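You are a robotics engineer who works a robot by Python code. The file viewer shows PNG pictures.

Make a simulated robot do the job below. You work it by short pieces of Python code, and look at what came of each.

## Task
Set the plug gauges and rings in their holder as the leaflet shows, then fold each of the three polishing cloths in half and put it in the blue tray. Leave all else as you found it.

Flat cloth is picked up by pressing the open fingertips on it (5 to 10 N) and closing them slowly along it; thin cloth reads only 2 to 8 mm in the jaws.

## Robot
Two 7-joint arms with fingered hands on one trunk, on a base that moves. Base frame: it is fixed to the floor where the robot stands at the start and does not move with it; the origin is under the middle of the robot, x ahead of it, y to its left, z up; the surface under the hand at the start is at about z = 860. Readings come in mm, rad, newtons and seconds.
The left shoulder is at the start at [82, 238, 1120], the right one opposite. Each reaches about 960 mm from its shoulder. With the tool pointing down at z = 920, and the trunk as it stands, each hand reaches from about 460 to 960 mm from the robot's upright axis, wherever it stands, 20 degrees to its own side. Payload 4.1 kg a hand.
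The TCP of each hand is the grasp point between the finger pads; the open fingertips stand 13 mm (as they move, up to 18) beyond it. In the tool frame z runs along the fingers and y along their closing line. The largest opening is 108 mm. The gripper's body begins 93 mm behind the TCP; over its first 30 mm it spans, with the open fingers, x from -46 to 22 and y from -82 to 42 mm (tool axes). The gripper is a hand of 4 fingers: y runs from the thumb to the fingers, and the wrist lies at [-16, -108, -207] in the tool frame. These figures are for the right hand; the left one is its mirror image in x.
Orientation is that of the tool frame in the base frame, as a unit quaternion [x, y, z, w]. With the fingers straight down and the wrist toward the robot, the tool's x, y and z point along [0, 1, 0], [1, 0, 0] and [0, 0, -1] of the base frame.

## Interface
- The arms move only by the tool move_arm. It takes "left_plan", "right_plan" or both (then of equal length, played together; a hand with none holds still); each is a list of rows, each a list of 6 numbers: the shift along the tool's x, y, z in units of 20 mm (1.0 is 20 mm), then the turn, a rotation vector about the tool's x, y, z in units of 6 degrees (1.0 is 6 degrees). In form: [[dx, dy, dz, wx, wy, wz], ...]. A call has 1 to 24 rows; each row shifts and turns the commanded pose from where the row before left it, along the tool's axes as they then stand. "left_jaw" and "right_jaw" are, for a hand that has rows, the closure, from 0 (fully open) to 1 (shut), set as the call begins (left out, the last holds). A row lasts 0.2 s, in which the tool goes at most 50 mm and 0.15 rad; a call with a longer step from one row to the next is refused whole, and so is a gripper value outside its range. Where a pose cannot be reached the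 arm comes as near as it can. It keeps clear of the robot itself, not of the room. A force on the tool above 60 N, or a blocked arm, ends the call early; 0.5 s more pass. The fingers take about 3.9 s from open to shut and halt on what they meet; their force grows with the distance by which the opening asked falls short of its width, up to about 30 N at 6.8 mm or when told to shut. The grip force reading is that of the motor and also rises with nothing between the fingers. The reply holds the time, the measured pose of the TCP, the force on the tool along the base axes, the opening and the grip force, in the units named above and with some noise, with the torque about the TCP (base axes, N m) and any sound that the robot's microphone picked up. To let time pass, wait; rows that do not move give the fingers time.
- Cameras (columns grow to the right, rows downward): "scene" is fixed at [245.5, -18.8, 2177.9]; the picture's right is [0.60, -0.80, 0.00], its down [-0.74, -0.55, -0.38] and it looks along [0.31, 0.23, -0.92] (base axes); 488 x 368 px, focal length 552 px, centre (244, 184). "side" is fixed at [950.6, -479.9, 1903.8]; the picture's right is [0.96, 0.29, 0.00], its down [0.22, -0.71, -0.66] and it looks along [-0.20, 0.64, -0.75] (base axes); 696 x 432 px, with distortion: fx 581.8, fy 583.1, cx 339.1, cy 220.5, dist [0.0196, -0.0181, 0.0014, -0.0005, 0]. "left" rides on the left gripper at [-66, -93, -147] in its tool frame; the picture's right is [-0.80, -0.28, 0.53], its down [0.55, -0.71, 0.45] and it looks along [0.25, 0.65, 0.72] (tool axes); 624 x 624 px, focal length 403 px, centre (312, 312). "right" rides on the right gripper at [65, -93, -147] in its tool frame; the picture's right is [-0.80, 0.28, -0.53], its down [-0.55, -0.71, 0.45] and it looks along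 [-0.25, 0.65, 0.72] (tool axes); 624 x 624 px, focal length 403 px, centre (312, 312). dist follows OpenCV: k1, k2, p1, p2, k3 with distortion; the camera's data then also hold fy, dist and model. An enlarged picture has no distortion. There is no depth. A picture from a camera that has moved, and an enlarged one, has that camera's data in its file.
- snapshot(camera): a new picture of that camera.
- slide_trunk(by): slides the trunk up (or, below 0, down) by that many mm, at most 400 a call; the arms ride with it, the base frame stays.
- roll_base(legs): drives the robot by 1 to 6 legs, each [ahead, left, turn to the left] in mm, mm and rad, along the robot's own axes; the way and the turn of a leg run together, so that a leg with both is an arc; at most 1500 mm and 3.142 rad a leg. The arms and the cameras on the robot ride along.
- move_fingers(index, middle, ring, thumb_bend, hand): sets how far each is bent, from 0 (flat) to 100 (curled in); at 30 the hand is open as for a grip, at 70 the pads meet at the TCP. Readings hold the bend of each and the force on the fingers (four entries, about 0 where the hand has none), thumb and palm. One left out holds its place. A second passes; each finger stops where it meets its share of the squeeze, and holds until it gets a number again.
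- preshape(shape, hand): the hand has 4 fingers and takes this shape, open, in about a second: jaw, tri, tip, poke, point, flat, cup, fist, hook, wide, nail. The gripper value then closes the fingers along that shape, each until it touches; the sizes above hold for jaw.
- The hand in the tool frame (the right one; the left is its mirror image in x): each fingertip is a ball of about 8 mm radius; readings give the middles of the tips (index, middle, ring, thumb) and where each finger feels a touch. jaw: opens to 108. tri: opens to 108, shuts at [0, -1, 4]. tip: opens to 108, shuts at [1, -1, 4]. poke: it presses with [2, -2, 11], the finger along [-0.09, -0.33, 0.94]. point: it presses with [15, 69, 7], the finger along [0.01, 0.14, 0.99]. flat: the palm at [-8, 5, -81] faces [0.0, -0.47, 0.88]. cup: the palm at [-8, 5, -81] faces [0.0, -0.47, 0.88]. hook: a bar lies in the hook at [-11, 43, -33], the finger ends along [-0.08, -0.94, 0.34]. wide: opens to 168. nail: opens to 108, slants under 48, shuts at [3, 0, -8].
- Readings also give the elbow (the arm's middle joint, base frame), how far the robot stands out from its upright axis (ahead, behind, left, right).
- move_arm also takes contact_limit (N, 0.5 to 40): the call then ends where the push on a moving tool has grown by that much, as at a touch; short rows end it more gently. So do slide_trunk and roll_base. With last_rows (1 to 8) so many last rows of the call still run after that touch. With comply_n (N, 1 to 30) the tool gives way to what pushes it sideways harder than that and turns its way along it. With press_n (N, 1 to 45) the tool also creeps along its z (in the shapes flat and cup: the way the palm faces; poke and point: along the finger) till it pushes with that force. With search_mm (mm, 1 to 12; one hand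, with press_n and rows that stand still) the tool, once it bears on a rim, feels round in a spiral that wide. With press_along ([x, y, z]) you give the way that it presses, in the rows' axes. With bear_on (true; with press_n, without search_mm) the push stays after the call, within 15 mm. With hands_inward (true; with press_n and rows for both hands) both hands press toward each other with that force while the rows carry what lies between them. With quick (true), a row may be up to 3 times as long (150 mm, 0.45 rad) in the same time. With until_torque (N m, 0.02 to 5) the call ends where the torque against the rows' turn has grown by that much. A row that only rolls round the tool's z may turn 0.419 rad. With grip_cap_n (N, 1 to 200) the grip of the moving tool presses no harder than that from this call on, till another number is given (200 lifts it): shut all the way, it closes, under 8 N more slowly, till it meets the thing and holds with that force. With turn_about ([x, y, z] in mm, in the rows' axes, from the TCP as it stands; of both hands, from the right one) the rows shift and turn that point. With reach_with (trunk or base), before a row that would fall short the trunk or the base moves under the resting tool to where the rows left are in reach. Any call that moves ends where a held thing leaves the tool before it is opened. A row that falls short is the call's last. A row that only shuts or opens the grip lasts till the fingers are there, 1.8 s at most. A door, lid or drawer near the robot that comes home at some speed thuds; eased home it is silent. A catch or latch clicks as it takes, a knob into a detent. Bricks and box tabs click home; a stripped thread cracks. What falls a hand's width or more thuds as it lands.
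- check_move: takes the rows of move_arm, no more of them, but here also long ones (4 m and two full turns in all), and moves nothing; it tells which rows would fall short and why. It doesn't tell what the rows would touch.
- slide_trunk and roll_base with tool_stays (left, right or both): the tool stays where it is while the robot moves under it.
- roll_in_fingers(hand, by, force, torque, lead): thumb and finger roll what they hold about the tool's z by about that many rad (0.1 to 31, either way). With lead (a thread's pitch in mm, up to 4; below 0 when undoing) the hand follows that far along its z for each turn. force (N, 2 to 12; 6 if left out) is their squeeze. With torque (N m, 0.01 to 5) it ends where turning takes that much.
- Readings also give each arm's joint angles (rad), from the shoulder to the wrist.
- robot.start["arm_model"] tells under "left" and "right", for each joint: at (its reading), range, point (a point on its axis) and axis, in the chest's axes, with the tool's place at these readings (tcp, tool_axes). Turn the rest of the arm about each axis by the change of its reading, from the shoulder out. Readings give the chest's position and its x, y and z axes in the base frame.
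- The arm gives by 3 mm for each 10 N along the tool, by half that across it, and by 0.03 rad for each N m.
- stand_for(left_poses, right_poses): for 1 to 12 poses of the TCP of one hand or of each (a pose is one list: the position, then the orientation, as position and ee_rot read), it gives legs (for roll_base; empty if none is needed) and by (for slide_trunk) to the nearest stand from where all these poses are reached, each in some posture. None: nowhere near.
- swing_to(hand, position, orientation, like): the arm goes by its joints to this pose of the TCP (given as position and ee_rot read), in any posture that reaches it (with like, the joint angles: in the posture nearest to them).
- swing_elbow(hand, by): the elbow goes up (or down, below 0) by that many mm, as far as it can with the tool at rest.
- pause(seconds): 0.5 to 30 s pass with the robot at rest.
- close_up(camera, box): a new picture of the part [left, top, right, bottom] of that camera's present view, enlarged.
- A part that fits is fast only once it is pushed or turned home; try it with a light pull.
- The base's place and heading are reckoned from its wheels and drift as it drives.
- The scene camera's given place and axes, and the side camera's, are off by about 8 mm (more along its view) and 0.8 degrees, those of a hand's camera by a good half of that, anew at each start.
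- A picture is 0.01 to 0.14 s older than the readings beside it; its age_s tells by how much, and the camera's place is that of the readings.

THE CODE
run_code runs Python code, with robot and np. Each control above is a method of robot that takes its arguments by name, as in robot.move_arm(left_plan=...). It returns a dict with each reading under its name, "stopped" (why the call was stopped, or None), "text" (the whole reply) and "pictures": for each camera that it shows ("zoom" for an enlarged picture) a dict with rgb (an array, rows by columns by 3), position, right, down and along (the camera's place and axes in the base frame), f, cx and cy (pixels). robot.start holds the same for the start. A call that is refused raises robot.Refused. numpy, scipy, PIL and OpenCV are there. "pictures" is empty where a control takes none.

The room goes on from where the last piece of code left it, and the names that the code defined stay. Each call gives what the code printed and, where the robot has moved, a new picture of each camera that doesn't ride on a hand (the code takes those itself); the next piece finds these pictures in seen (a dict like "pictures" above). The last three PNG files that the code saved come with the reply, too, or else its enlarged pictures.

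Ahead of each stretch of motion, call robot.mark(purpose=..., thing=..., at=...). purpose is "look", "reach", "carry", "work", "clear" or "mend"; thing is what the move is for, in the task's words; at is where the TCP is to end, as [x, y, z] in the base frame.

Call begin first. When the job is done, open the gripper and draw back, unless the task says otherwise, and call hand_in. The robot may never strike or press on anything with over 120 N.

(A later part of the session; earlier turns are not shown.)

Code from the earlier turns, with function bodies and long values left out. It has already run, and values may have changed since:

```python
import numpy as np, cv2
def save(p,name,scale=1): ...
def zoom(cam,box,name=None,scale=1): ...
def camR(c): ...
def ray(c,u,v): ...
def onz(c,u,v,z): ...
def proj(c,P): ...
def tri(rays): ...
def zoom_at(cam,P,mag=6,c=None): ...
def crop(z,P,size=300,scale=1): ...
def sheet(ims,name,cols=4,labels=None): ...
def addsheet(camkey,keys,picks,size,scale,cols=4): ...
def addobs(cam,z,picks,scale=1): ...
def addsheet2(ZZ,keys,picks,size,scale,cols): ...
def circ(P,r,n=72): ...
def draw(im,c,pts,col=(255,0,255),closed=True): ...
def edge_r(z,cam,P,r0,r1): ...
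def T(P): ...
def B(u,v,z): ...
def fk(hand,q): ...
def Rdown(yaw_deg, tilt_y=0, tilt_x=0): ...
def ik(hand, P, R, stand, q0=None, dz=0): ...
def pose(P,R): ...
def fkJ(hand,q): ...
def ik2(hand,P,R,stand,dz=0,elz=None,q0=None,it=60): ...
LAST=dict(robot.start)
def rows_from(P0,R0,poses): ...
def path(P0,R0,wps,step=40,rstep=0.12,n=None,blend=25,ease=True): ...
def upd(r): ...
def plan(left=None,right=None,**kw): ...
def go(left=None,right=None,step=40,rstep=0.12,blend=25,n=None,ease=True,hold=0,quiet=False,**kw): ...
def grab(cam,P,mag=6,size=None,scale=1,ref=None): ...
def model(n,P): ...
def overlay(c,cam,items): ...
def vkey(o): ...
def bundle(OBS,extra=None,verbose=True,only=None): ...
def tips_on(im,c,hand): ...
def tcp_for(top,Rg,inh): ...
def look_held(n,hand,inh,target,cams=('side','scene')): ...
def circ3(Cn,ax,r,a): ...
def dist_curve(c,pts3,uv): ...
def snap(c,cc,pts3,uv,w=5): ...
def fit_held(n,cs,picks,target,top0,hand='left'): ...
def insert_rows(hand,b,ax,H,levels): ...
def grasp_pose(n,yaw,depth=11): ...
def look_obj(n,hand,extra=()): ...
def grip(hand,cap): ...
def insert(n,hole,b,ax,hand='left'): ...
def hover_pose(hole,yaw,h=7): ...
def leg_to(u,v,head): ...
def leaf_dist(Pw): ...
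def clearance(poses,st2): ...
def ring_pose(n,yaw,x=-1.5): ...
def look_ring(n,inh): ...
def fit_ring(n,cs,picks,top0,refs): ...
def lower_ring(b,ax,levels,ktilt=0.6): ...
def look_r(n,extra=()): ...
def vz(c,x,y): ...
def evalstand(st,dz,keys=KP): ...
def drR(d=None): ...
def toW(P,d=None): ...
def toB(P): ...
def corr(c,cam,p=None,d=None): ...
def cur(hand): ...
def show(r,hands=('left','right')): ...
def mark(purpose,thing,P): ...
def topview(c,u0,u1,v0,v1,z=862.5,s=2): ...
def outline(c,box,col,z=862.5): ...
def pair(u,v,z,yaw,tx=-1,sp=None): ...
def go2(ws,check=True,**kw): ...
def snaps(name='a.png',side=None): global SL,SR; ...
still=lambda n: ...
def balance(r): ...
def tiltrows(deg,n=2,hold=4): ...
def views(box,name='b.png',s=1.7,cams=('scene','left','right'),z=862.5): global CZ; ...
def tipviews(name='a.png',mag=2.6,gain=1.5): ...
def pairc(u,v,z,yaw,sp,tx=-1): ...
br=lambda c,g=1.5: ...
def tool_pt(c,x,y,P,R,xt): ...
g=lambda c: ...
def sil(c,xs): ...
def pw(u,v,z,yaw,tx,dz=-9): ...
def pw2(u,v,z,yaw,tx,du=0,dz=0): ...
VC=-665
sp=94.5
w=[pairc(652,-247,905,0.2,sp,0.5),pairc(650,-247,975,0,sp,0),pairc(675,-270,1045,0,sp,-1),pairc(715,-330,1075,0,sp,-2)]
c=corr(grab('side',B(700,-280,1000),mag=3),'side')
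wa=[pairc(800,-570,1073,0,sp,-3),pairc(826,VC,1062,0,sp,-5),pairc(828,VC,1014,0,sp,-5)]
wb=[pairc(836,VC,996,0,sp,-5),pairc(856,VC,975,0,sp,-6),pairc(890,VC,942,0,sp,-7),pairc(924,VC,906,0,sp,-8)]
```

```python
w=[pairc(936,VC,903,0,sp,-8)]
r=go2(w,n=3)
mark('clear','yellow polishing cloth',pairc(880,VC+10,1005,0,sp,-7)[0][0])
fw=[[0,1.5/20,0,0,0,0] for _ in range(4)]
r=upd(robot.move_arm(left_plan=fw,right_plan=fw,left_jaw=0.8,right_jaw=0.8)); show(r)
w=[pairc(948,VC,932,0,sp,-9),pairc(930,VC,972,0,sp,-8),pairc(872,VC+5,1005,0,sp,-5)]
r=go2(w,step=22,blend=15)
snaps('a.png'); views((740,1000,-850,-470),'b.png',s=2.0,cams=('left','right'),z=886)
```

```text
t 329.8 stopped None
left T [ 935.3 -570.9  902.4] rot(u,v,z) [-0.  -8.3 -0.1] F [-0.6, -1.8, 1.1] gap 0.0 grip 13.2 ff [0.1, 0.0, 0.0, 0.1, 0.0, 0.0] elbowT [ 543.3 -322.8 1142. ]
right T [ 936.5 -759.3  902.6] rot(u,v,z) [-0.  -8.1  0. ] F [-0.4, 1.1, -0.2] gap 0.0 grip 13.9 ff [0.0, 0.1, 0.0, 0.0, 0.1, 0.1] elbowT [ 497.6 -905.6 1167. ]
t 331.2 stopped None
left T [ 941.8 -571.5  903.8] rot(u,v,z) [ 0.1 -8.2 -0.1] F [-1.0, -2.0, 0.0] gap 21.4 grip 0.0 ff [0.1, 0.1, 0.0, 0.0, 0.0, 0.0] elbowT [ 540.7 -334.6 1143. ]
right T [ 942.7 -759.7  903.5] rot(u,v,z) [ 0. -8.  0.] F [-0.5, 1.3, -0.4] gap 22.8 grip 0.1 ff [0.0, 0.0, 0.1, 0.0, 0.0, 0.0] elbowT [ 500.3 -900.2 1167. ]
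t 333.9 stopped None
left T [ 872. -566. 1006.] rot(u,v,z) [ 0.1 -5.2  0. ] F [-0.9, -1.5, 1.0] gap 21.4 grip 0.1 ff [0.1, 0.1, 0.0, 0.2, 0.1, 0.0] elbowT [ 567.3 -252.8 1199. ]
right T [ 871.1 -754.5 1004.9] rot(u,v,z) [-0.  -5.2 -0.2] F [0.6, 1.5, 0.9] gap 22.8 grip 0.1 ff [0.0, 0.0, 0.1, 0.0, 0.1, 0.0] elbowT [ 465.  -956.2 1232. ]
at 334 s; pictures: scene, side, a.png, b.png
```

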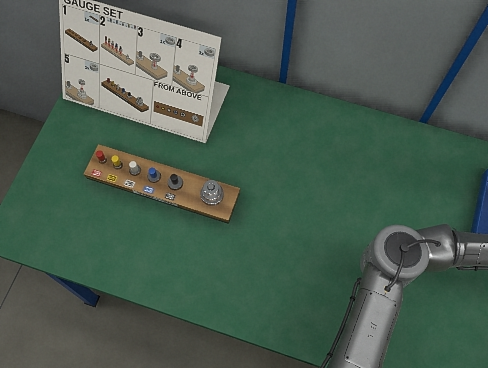

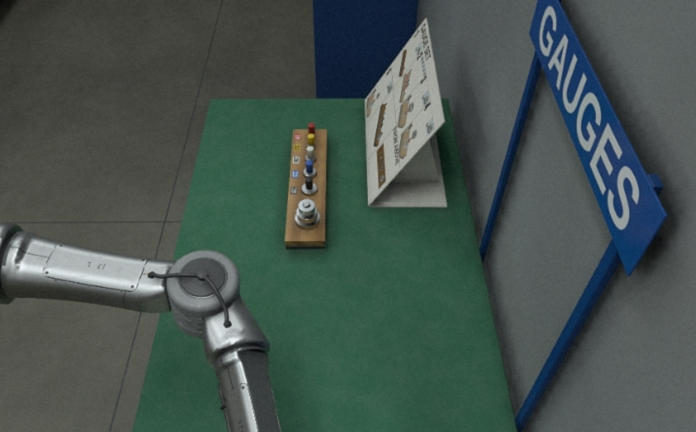

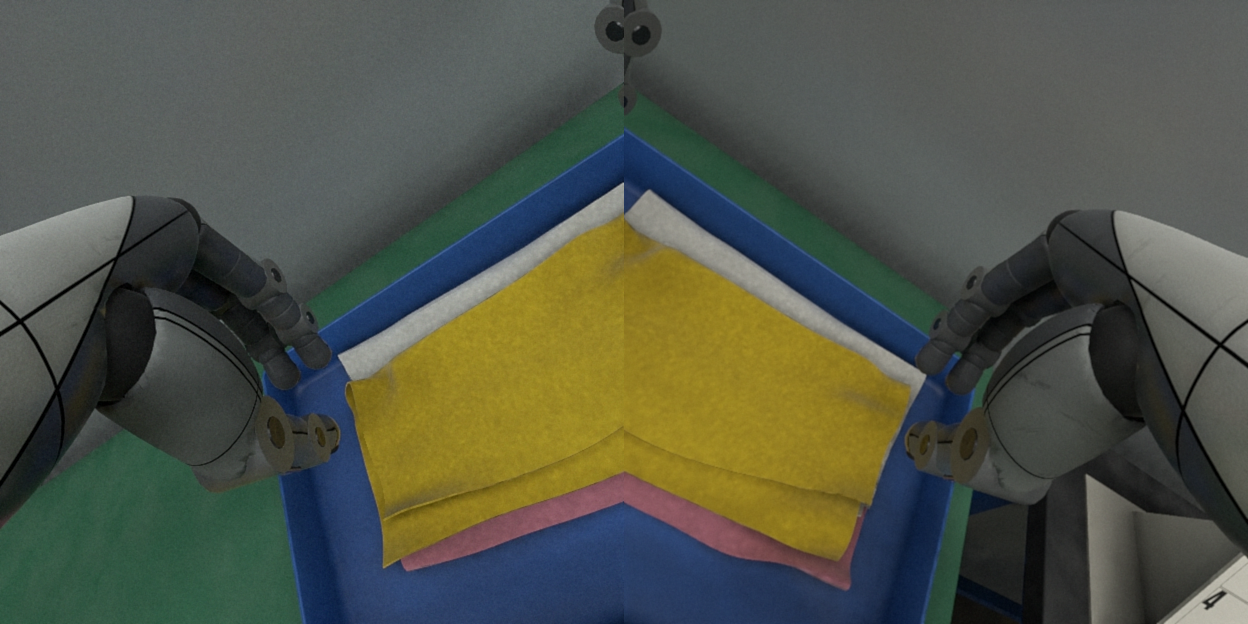

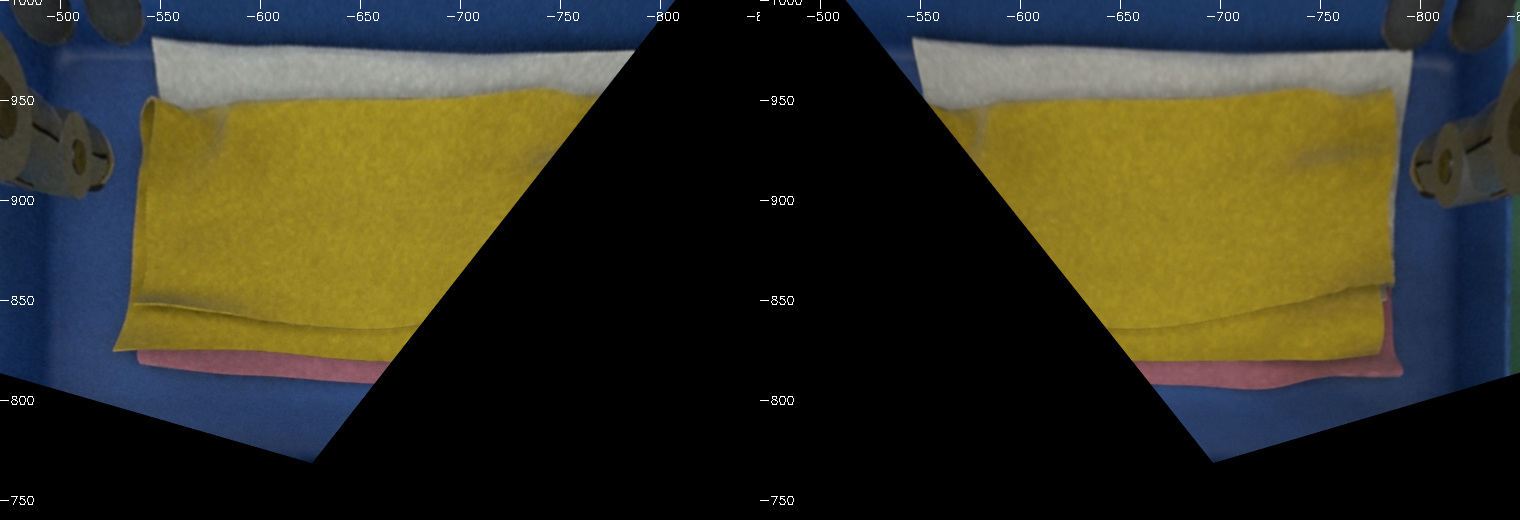

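```python
cl=corr(grab('left',B(880,-665,886),mag=1.6),'left'); cr=corr(grab('right',B(880,-665,886),mag=1.6),'right')
CL,CR=corr(SL,'left'),corr(SR,'right')
def patch(c,u,v,z,h=12):
    us,vs=np.meshgrid(np.arange(-h,h+.1,.5)+u,np.arange(-h,h+.1,.5)+v,indexing='ij')
    P=us[...,None]*B(1,0,0)+vs[...,None]*B(0,1,0)+np.array([0,0,z])+ (B(0,0,0))*(1-us[...,None]-vs[...,None])
    q=(P-np.array(c['position']))@camR(c).T
    x=(q[...,0]/q[...,2]*c['f']+c['cx']).astype(np.float32); y=(q[...,1]/q[...,2]*c['f']+c['cy']).astype(np.float32)
    if x.min()<0 or x.max()>623 or y.min()<0 or y.max()>623: return None
    g=np.asarray(c['rgb']).astype(np.float32)[...,:2].mean(-1); p=cv2.remap(g,x,y,cv2.INTER_LINEAR)
    p=cv2.GaussianBlur(p,(0,0),1.5)-cv2.GaussianBlur(p,(0,0),8); return (p-p.mean())/p.std()
for u in (828,850,870,900,930):
    row=[]
    for v in (-600,-630,-660,-690,-720):
        sc=[]
        for z in np.arange(866,915,1.):
            a,b=patch(CL,u,v,z),patch(CR,u,v,z)
            if a is not None and b is not None: sc.append(((a*b).mean(),z))
        row.append((v,int(max(sc)[1]),round(float(max(sc)[0]),2)) if sc else None)
    print(u,row)
ims=[]
for h,P in(('left',B(870,-565,888)),('right',B(870,-765,888))):
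    c=grab(h,P,mag=2.6); ims.append(np.clip(np.asarray(c['rgb']).astype(float)*1.6,0,255).astype(np.uint8))
sheet(ims,'a.png',2)
```

```text
828 [None, None, None, None, None]
850 [None, None, (-660, 875, 0.96), None, None]
870 [None, None, (-660, 876, 0.88), None, None]
900 [None, (-630, 876, 0.87), (-660, 876, 0.81), (-690, 877, 0.85), None]
930 [(-600, 908, 0.74), (-630, 882, 0.82), (-660, 911, 0.83), (-690, 880, 0.81), (-720, 879, 0.87)]
at 334 s; pictures: a.png
```

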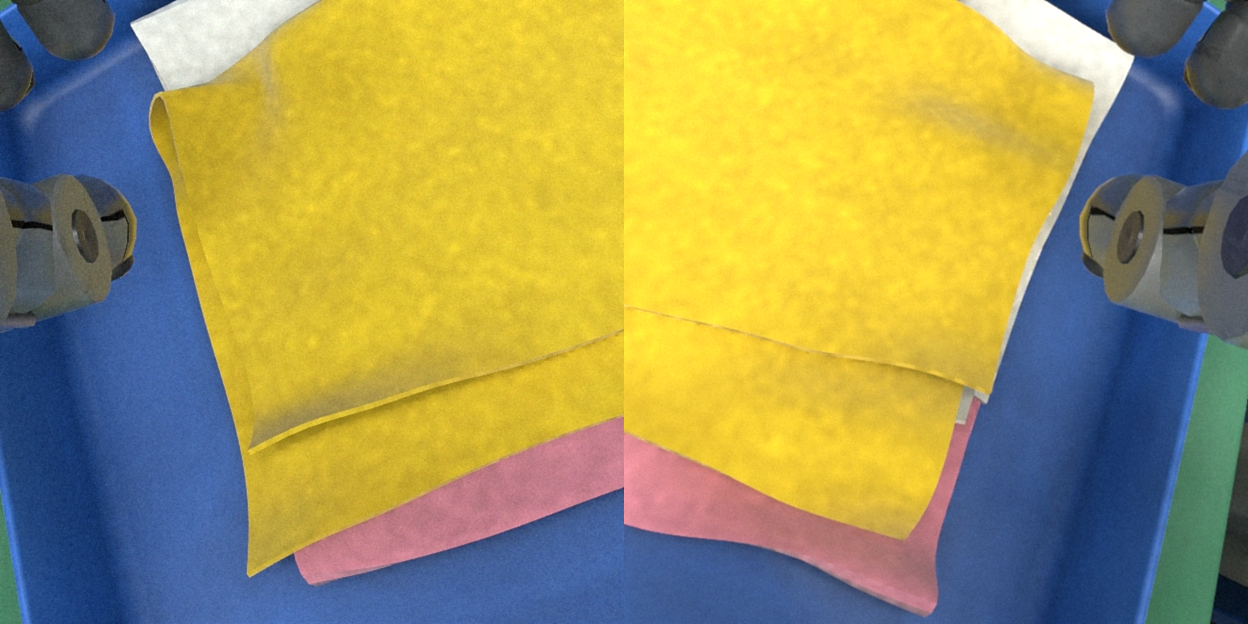

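```python
views((790,990,-830,-500),'b.png',s=2.6,cams=('left','right'),z=876)
```

```text
at 334 s; pictures: b.png
```

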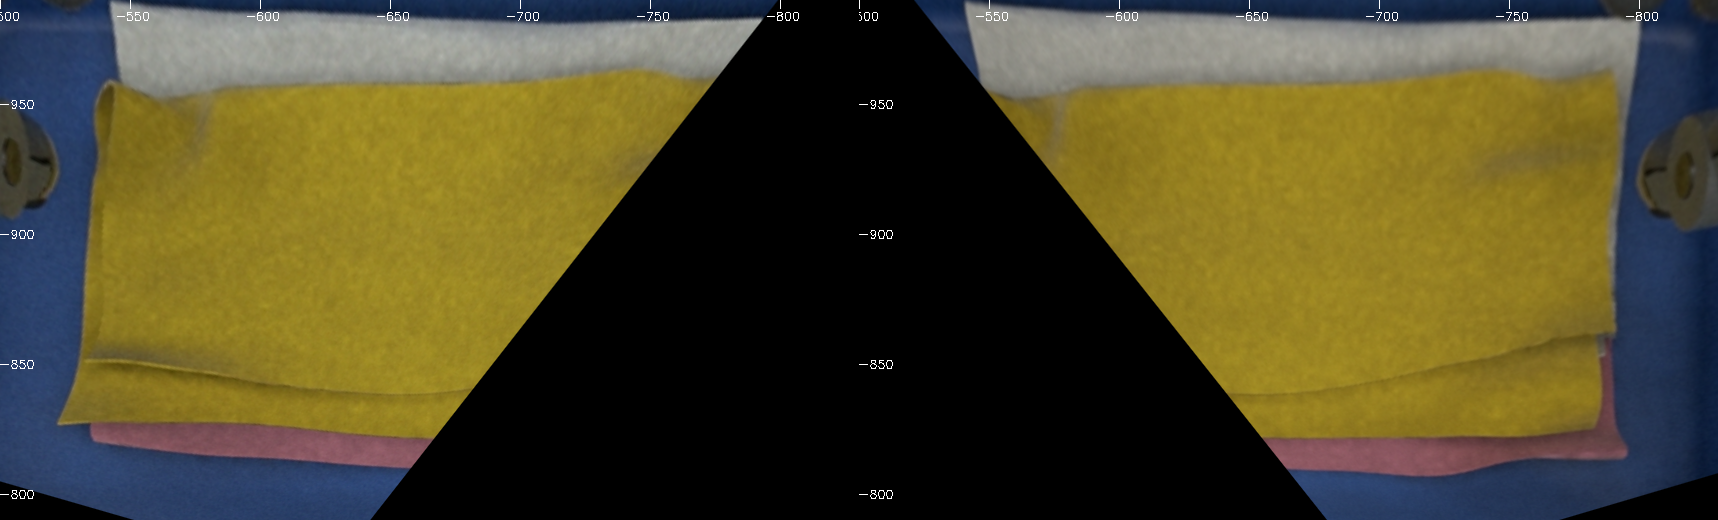

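```python
Rs=Rdown(0,0,-5)
aL=B(889,-566,886); aR=B(898,-761,886)
mark('mend','yellow polishing cloth',aL+B(-20,0,0))
r=go(left=[(aL+B(3,0,25),Rs),(aL,Rs)],right=[(aR+B(3,0,25),Rs),(aR,Rs)],step=22,blend=12)
snaps('c.png'); S0=(corr(SL,'left'),corr(SR,'right'))
r=go(left=[(aL+B(-8,0,0),Rs)],right=[(aR+B(-12,0,0),Rs)],n=3)
snaps('a.png'); S1=(corr(SL,'left'),corr(SR,'right'))
sheet([topview(c,790,990,-830,-500,s=2.2,z=876) for c in S0+S1],'b.png',2)
```

```text
t 336.3 stopped None
left T [ 888.1 -565.8  886. ] rot(u,v,z) [ 0.1 -4.6  0. ] F [-0.8, 0.0, 0.8] gap 21.4 grip 0.0 ff [0.1, 0.1, 0.0, 0.1, 0.0, 0.0] elbowT [ 551.3 -280.3 1136. ]
right T [ 898.7 -760.9  886. ] rot(u,v,z) [ 0.  -5.1  0. ] F [-1.1, 2.7, 0.0] gap 22.8 grip 0.1 ff [0.0, 0.1, 0.0, 0.0, 0.0, 0.0] elbowT [ 482.8 -926.2 1169. ]
t 337.3 stopped None
left T [ 881.5 -565.1  885.3] rot(u,v,z) [-0.1 -5.2  0. ] F [0.1, 0.7, 0.3] gap 21.4 grip 0.0 ff [0.0, 0.1, 0.1, 0.0, 0.0, 0.0] elbowT [ 551.8 -272.  1133. ]
right T [ 885.9 -761.1  885.7] rot(u,v,z) [ 0.  -5.1  0. ] F [0.7, 4.5, 0.0] gap 23.0 grip 0.1 ff [0.0, 0.1, 0.0, 0.0, 0.1, 0.1] elbowT [ 475.4 -936.4 1171. ]
at 337 s; pictures: scene, side, c.png, a.png, b.png
```

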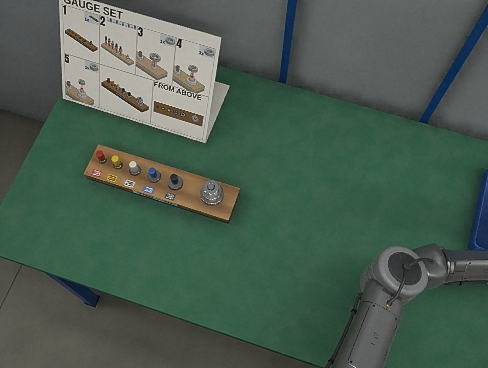

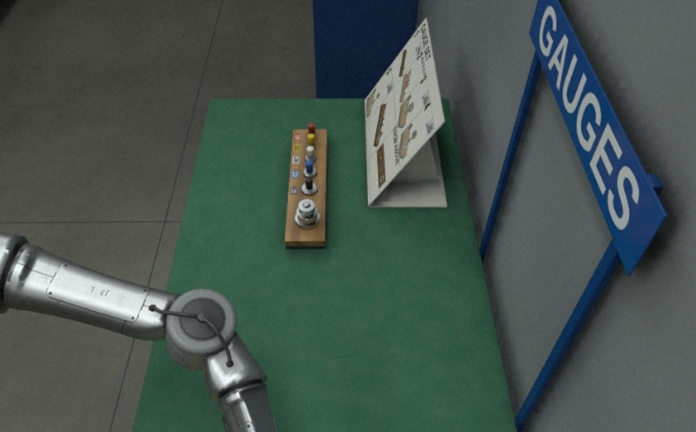

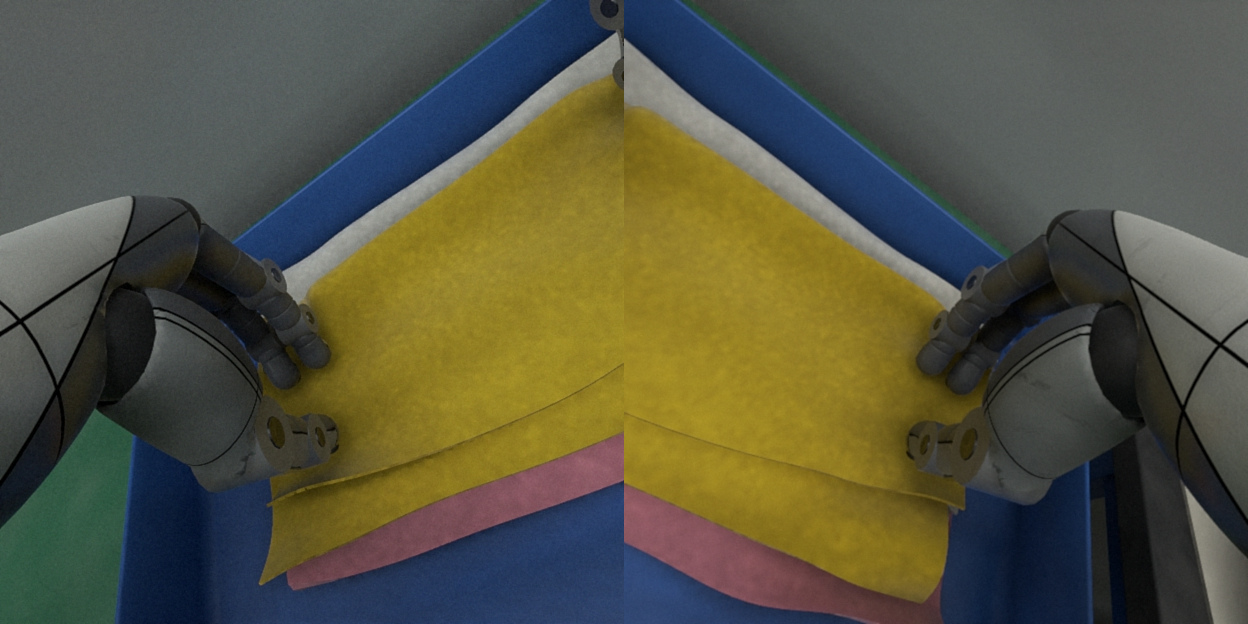

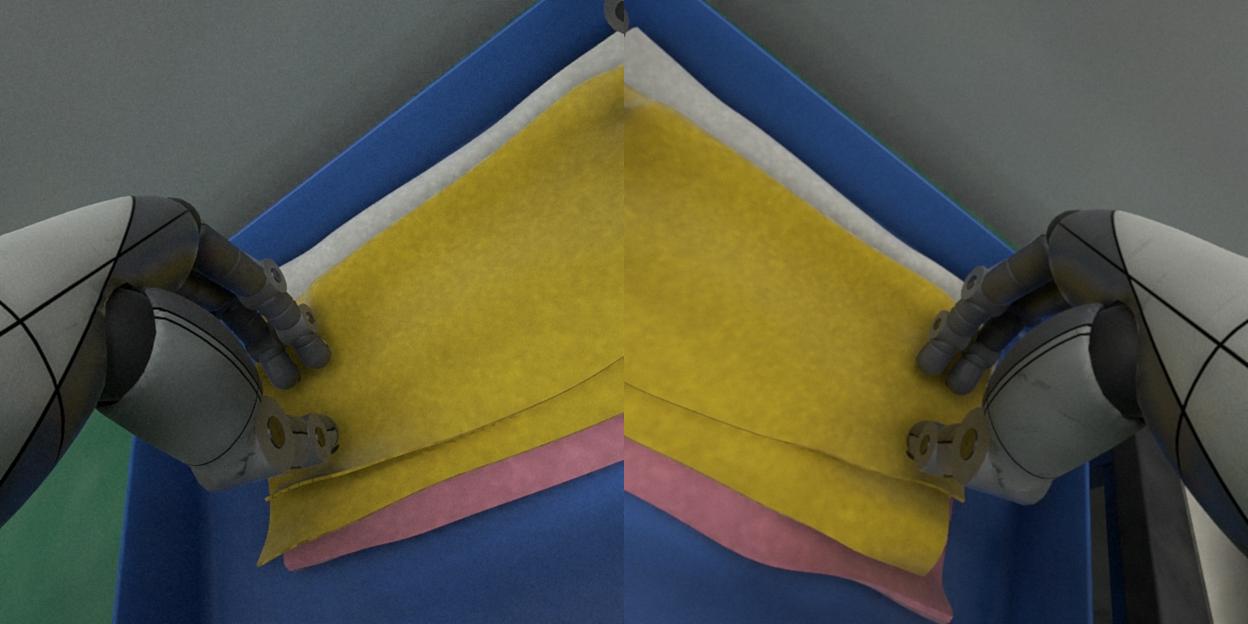

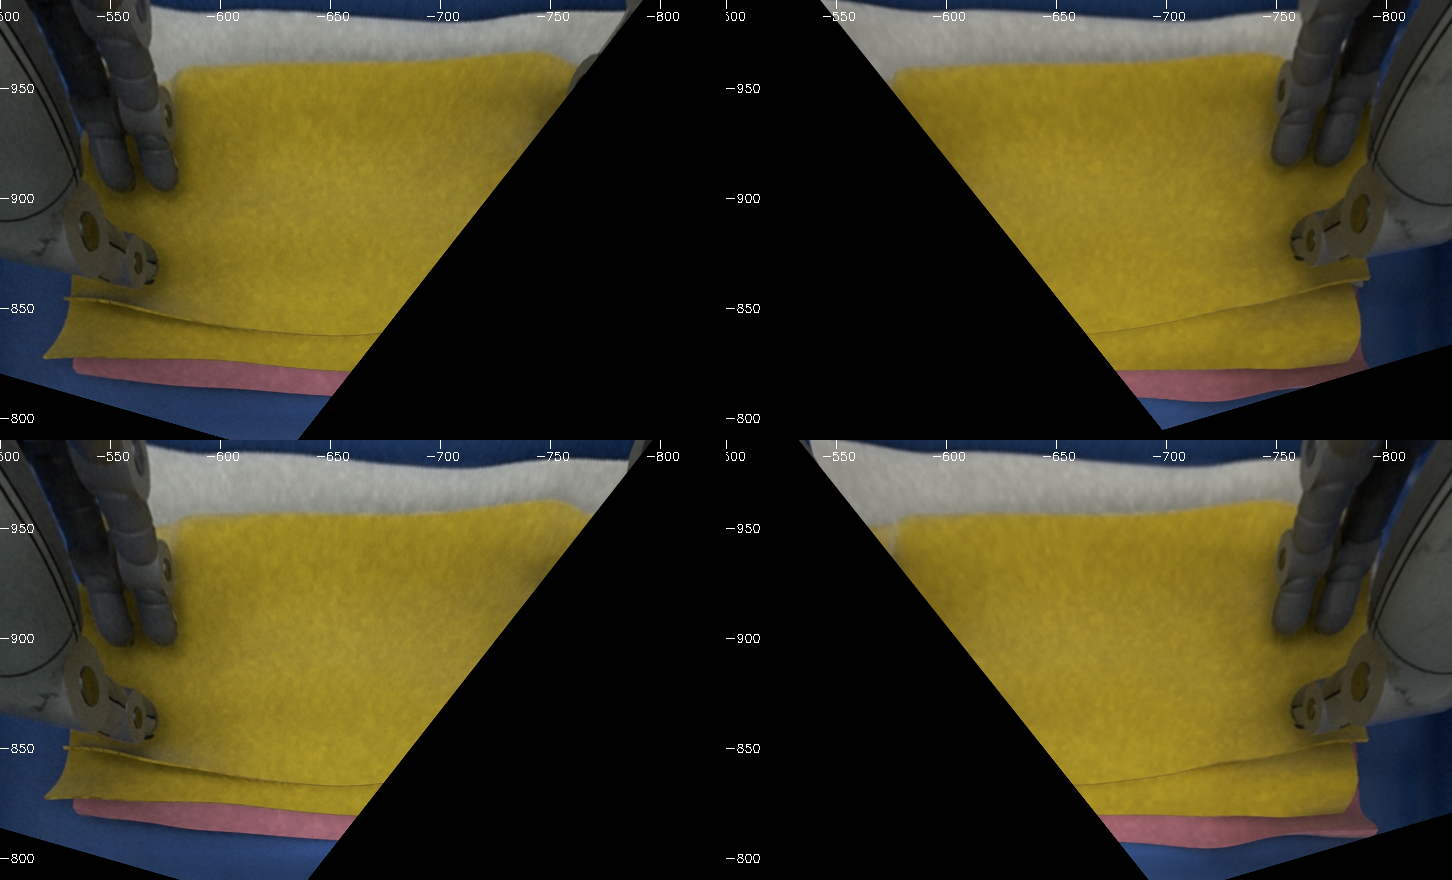

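```python
r=go(left=[(aL+B(-18,0,1),Rs)],right=[(aR+B(-27,0,1),Rs)],n=4)
snaps('a.png'); S2=(corr(SL,'left'),corr(SR,'right'))
sheet([topview(c,790,990,-830,-500,s=2.2,z=876) for c in S1+S2],'b.png',2)
```

```text
t 338.6 stopped None
left T [ 871.1 -566.1  886.4] rot(u,v,z) [-0.1 -5.2  0.1] F [0.3, 0.5, -0.3] gap 21.4 grip 0.1 ff [0.0, 0.0, 0.0, 0.0, 0.0, 0.0] elbowT [ 551.7 -265.7 1131. ]
right T [ 870.7 -760.5  887. ] rot(u,v,z) [ 0.  -5.1  0. ] F [0.2, 2.8, 0.3] gap 23.0 grip 0.0 ff [0.0, 0.0, 0.0, 0.0, 0.0, 0.0] elbowT [ 467.  -946.4 1175. ]
at 339 s; pictures: scene, side, a.png, b.png
```

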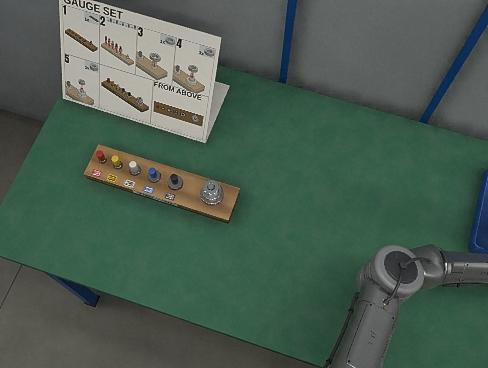

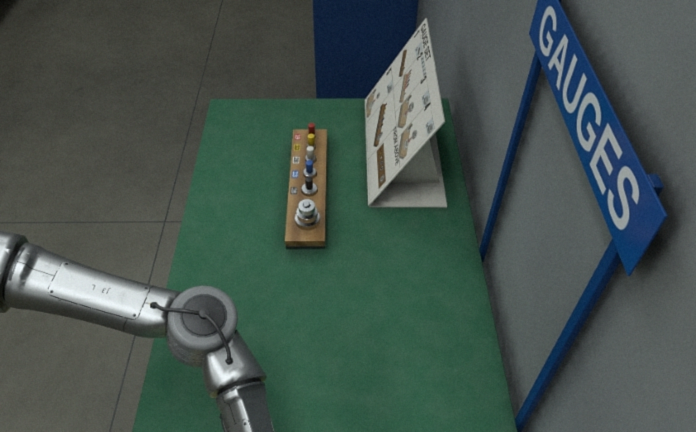

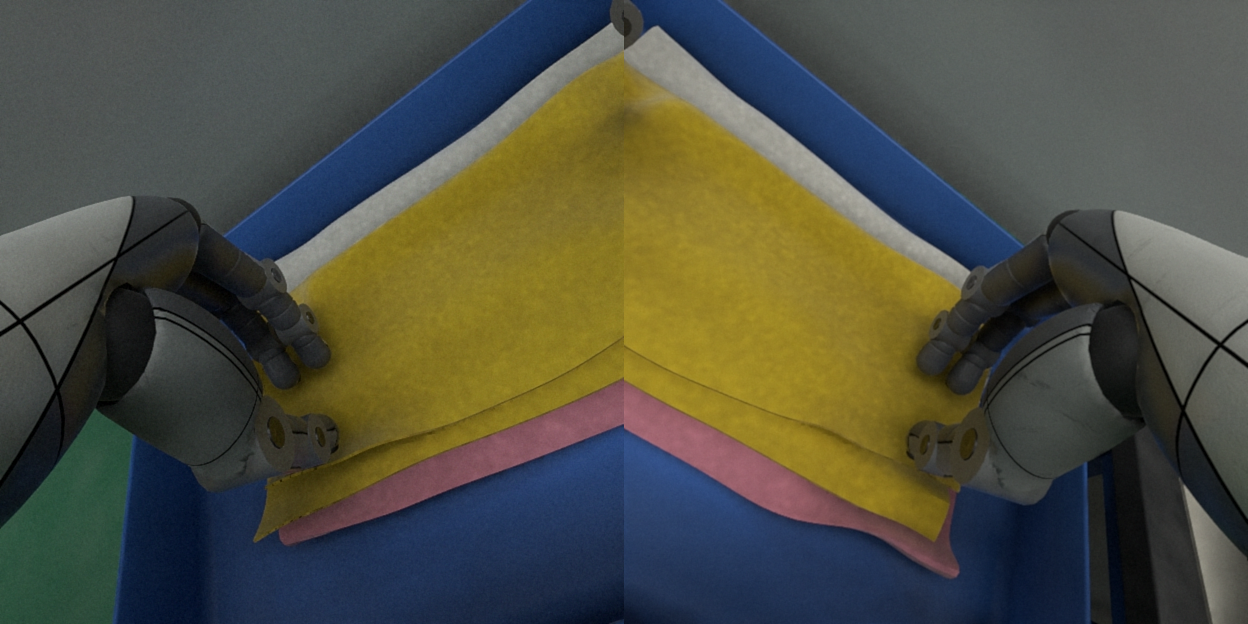

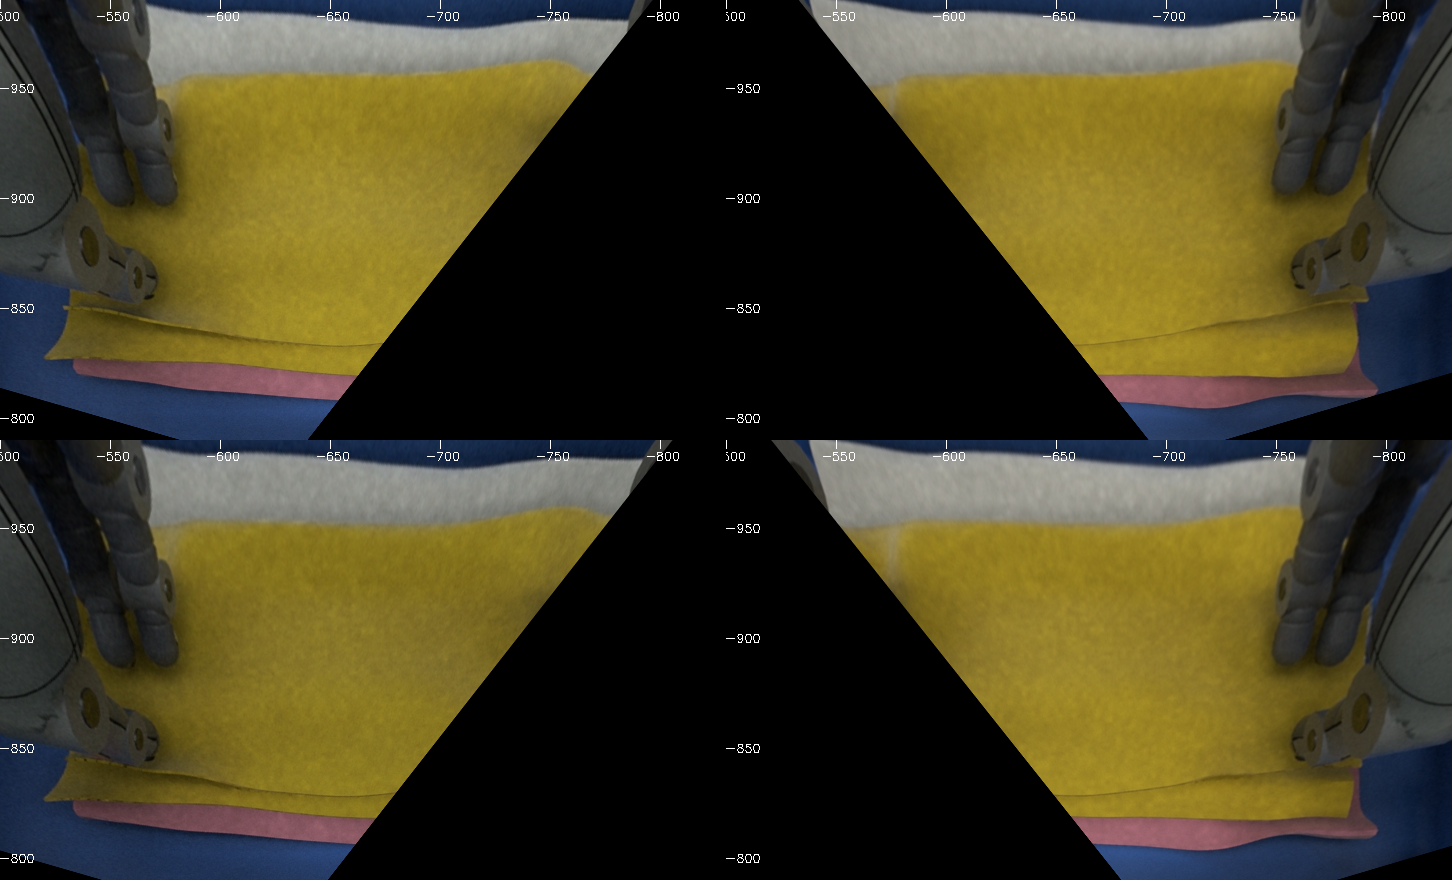

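```python
r=go(left=[(aL+B(-27,0,1),Rs)],right=[(aR+B(-41,0,1),Rs)],n=4)
eL=B(850,-566,990); eR=B(846,-761,990)
mark('clear','yellow polishing cloth',eL)
r=go(left=[(aL+B(-28,0,30),Rs),(eL,Rs)],right=[(aR+B(-42,0,30),Rs),(eR,Rs)],step=22,blend=10,left_jaw=0.6,right_jaw=0.6)
snaps('a.png'); views((770,1000,-830,-500),'b.png',s=2.6,cams=('left','right'),z=876)
```

```text
t 339.7 stopped None
left T [ 862.  -565.7  887.3] rot(u,v,z) [ 0.1 -4.8  0. ] F [0.1, 0.5, 0.8] gap 21.4 grip 0.1 ff [0.0, 0.0, 0.1, 0.1, 0.0, 0.0] elbowT [ 552.2 -260.6 1131. ]
right T [ 856.7 -761.5  887.5] rot(u,v,z) [-0.  -4.6  0. ] F [-1.0, 2.0, -2.0] gap 23.0 grip 0.1 ff [0.1, 0.0, 0.1, 0.0, 0.0, 0.0] elbowT [ 460.2 -954.8 1178. ]
t 341.6 stopped None
left T [ 849.4 -565.9  990.7] rot(u,v,z) [ 0.1 -4.8  0. ] F [0.0, -1.4, 0.9] gap 40.7 grip 0.1 ff [0.0, 0.1, 0.0, 0.0, 0.0, 0.1] elbowT [ 566.4 -242.  1186. ]
right T [ 845.5 -761.1  989.6] rot(u,v,z) [ 0.2 -5.   0. ] F [-0.2, 2.0, -0.5] gap 42.6 grip 0.0 ff [0.0, 0.1, 0.1, 0.0, 0.0, 0.0] elbowT [ 448.6 -972.1 1230. ]
at 342 s; pictures: scene, side, a.png, b.png
```

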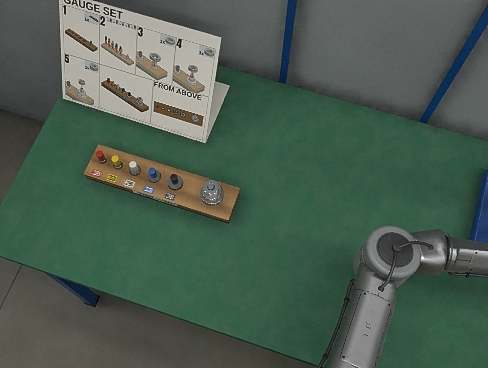

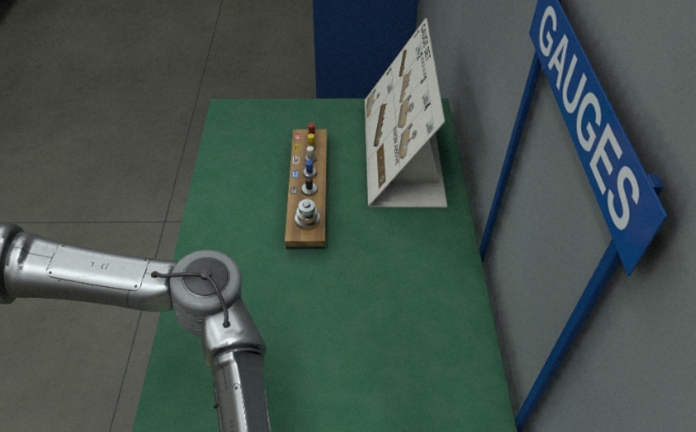

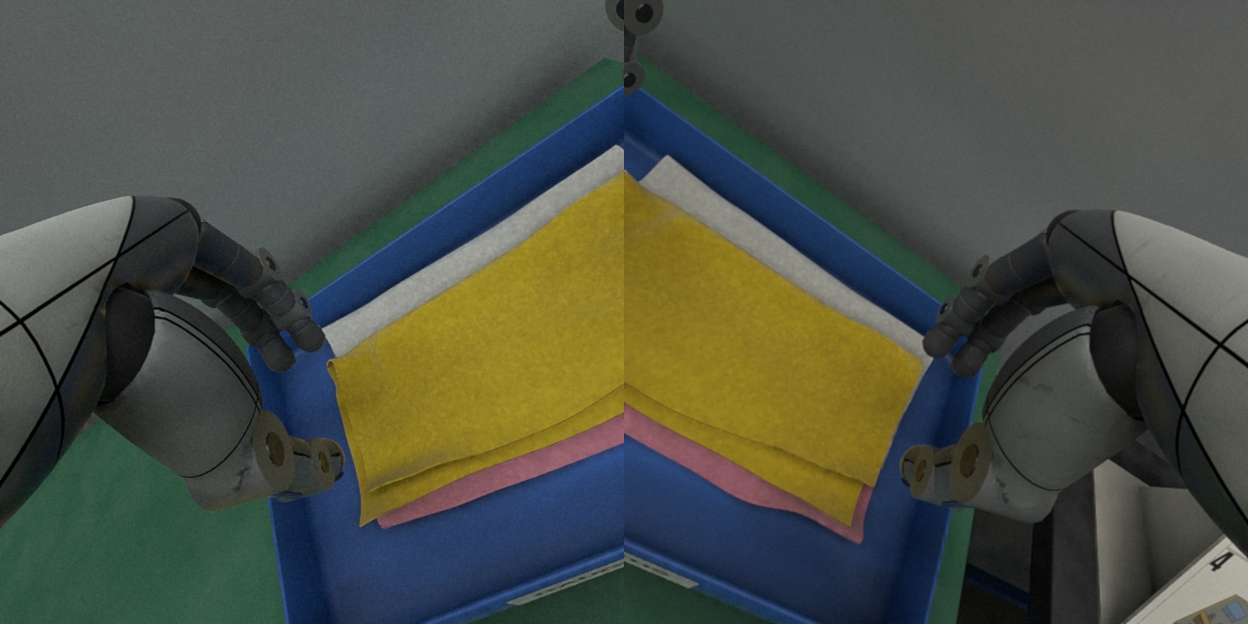

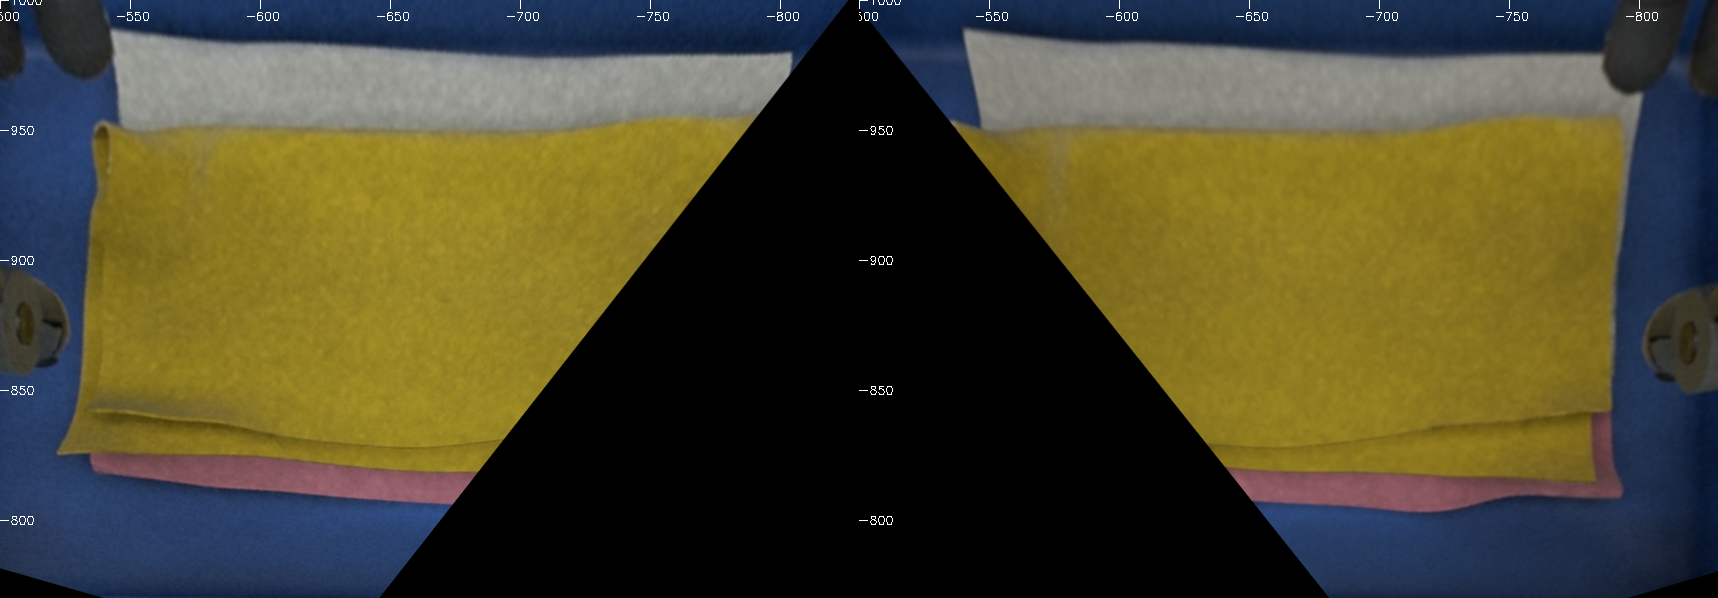

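```python
Rs=Rdown(0,0,-2)
aL=B(893,-563,886); aR=B(896,-765,886)
mark('mend','yellow polishing cloth',aR+B(-22,0,0))
r=go(left=[(aL+B(2,0,25),Rs),(aL,Rs)],right=[(aR+B(2,0,25),Rs),(aR,Rs)],step=22,blend=12)
snaps('c.png'); S0=(corr(SL,'left'),corr(SR,'right'))
r=go(left=[(aL+B(-9,0,0),Rs)],right=[(aR+B(-16,0,0),Rs)],n=4)
snaps('a.png'); S1=(corr(SL,'left'),corr(SR,'right'))
sheet([topview(c,790,990,-830,-500,s=2.2,z=876) for c in S0+S1],'b.png',2)
```

```text
t 343.3 stopped None
left T [ 894.4 -563.3  885.5] rot(u,v,z) [ 0.  -2.  -0.1] F [-0.6, 0.3, 1.7] gap 40.7 grip 0.0 ff [0.0, 0.0, 0.1, 0.0, 0.0, 0.1] elbowT [ 549.3 -290.  1137. ]
right T [ 896.8 -765.3  885.7] rot(u,v,z) [-0.2 -2.2  0.2] F [-1.4, 0.1, -0.3] gap 42.6 grip 0.1 ff [0.0, 0.0, 0.1, 0.0, 0.0, 0.0] elbowT [ 484.9 -922.7 1171. ]
t 344.4 stopped None
left T [ 883.6 -562.9  886.1] rot(u,v,z) [ 0.  -2.1 -0.1] F [-0.5, -1.6, 0.8] gap 40.7 grip 0.1 ff [0.0, 0.0, 0.1, 0.1, 0.0, 0.1] elbowT [ 550.7 -279.  1135. ]
right T [ 879.9 -764.4  886.9] rot(u,v,z) [-0.2 -2.3  0.1] F [-0.6, 1.1, -1.4] gap 42.6 grip 0.1 ff [0.1, 0.1, 0.0, 0.0, 0.0, 0.0] elbowT [ 475.7 -935.5 1172. ]
at 344 s; pictures: scene, side, c.png, a.png, b.png
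```

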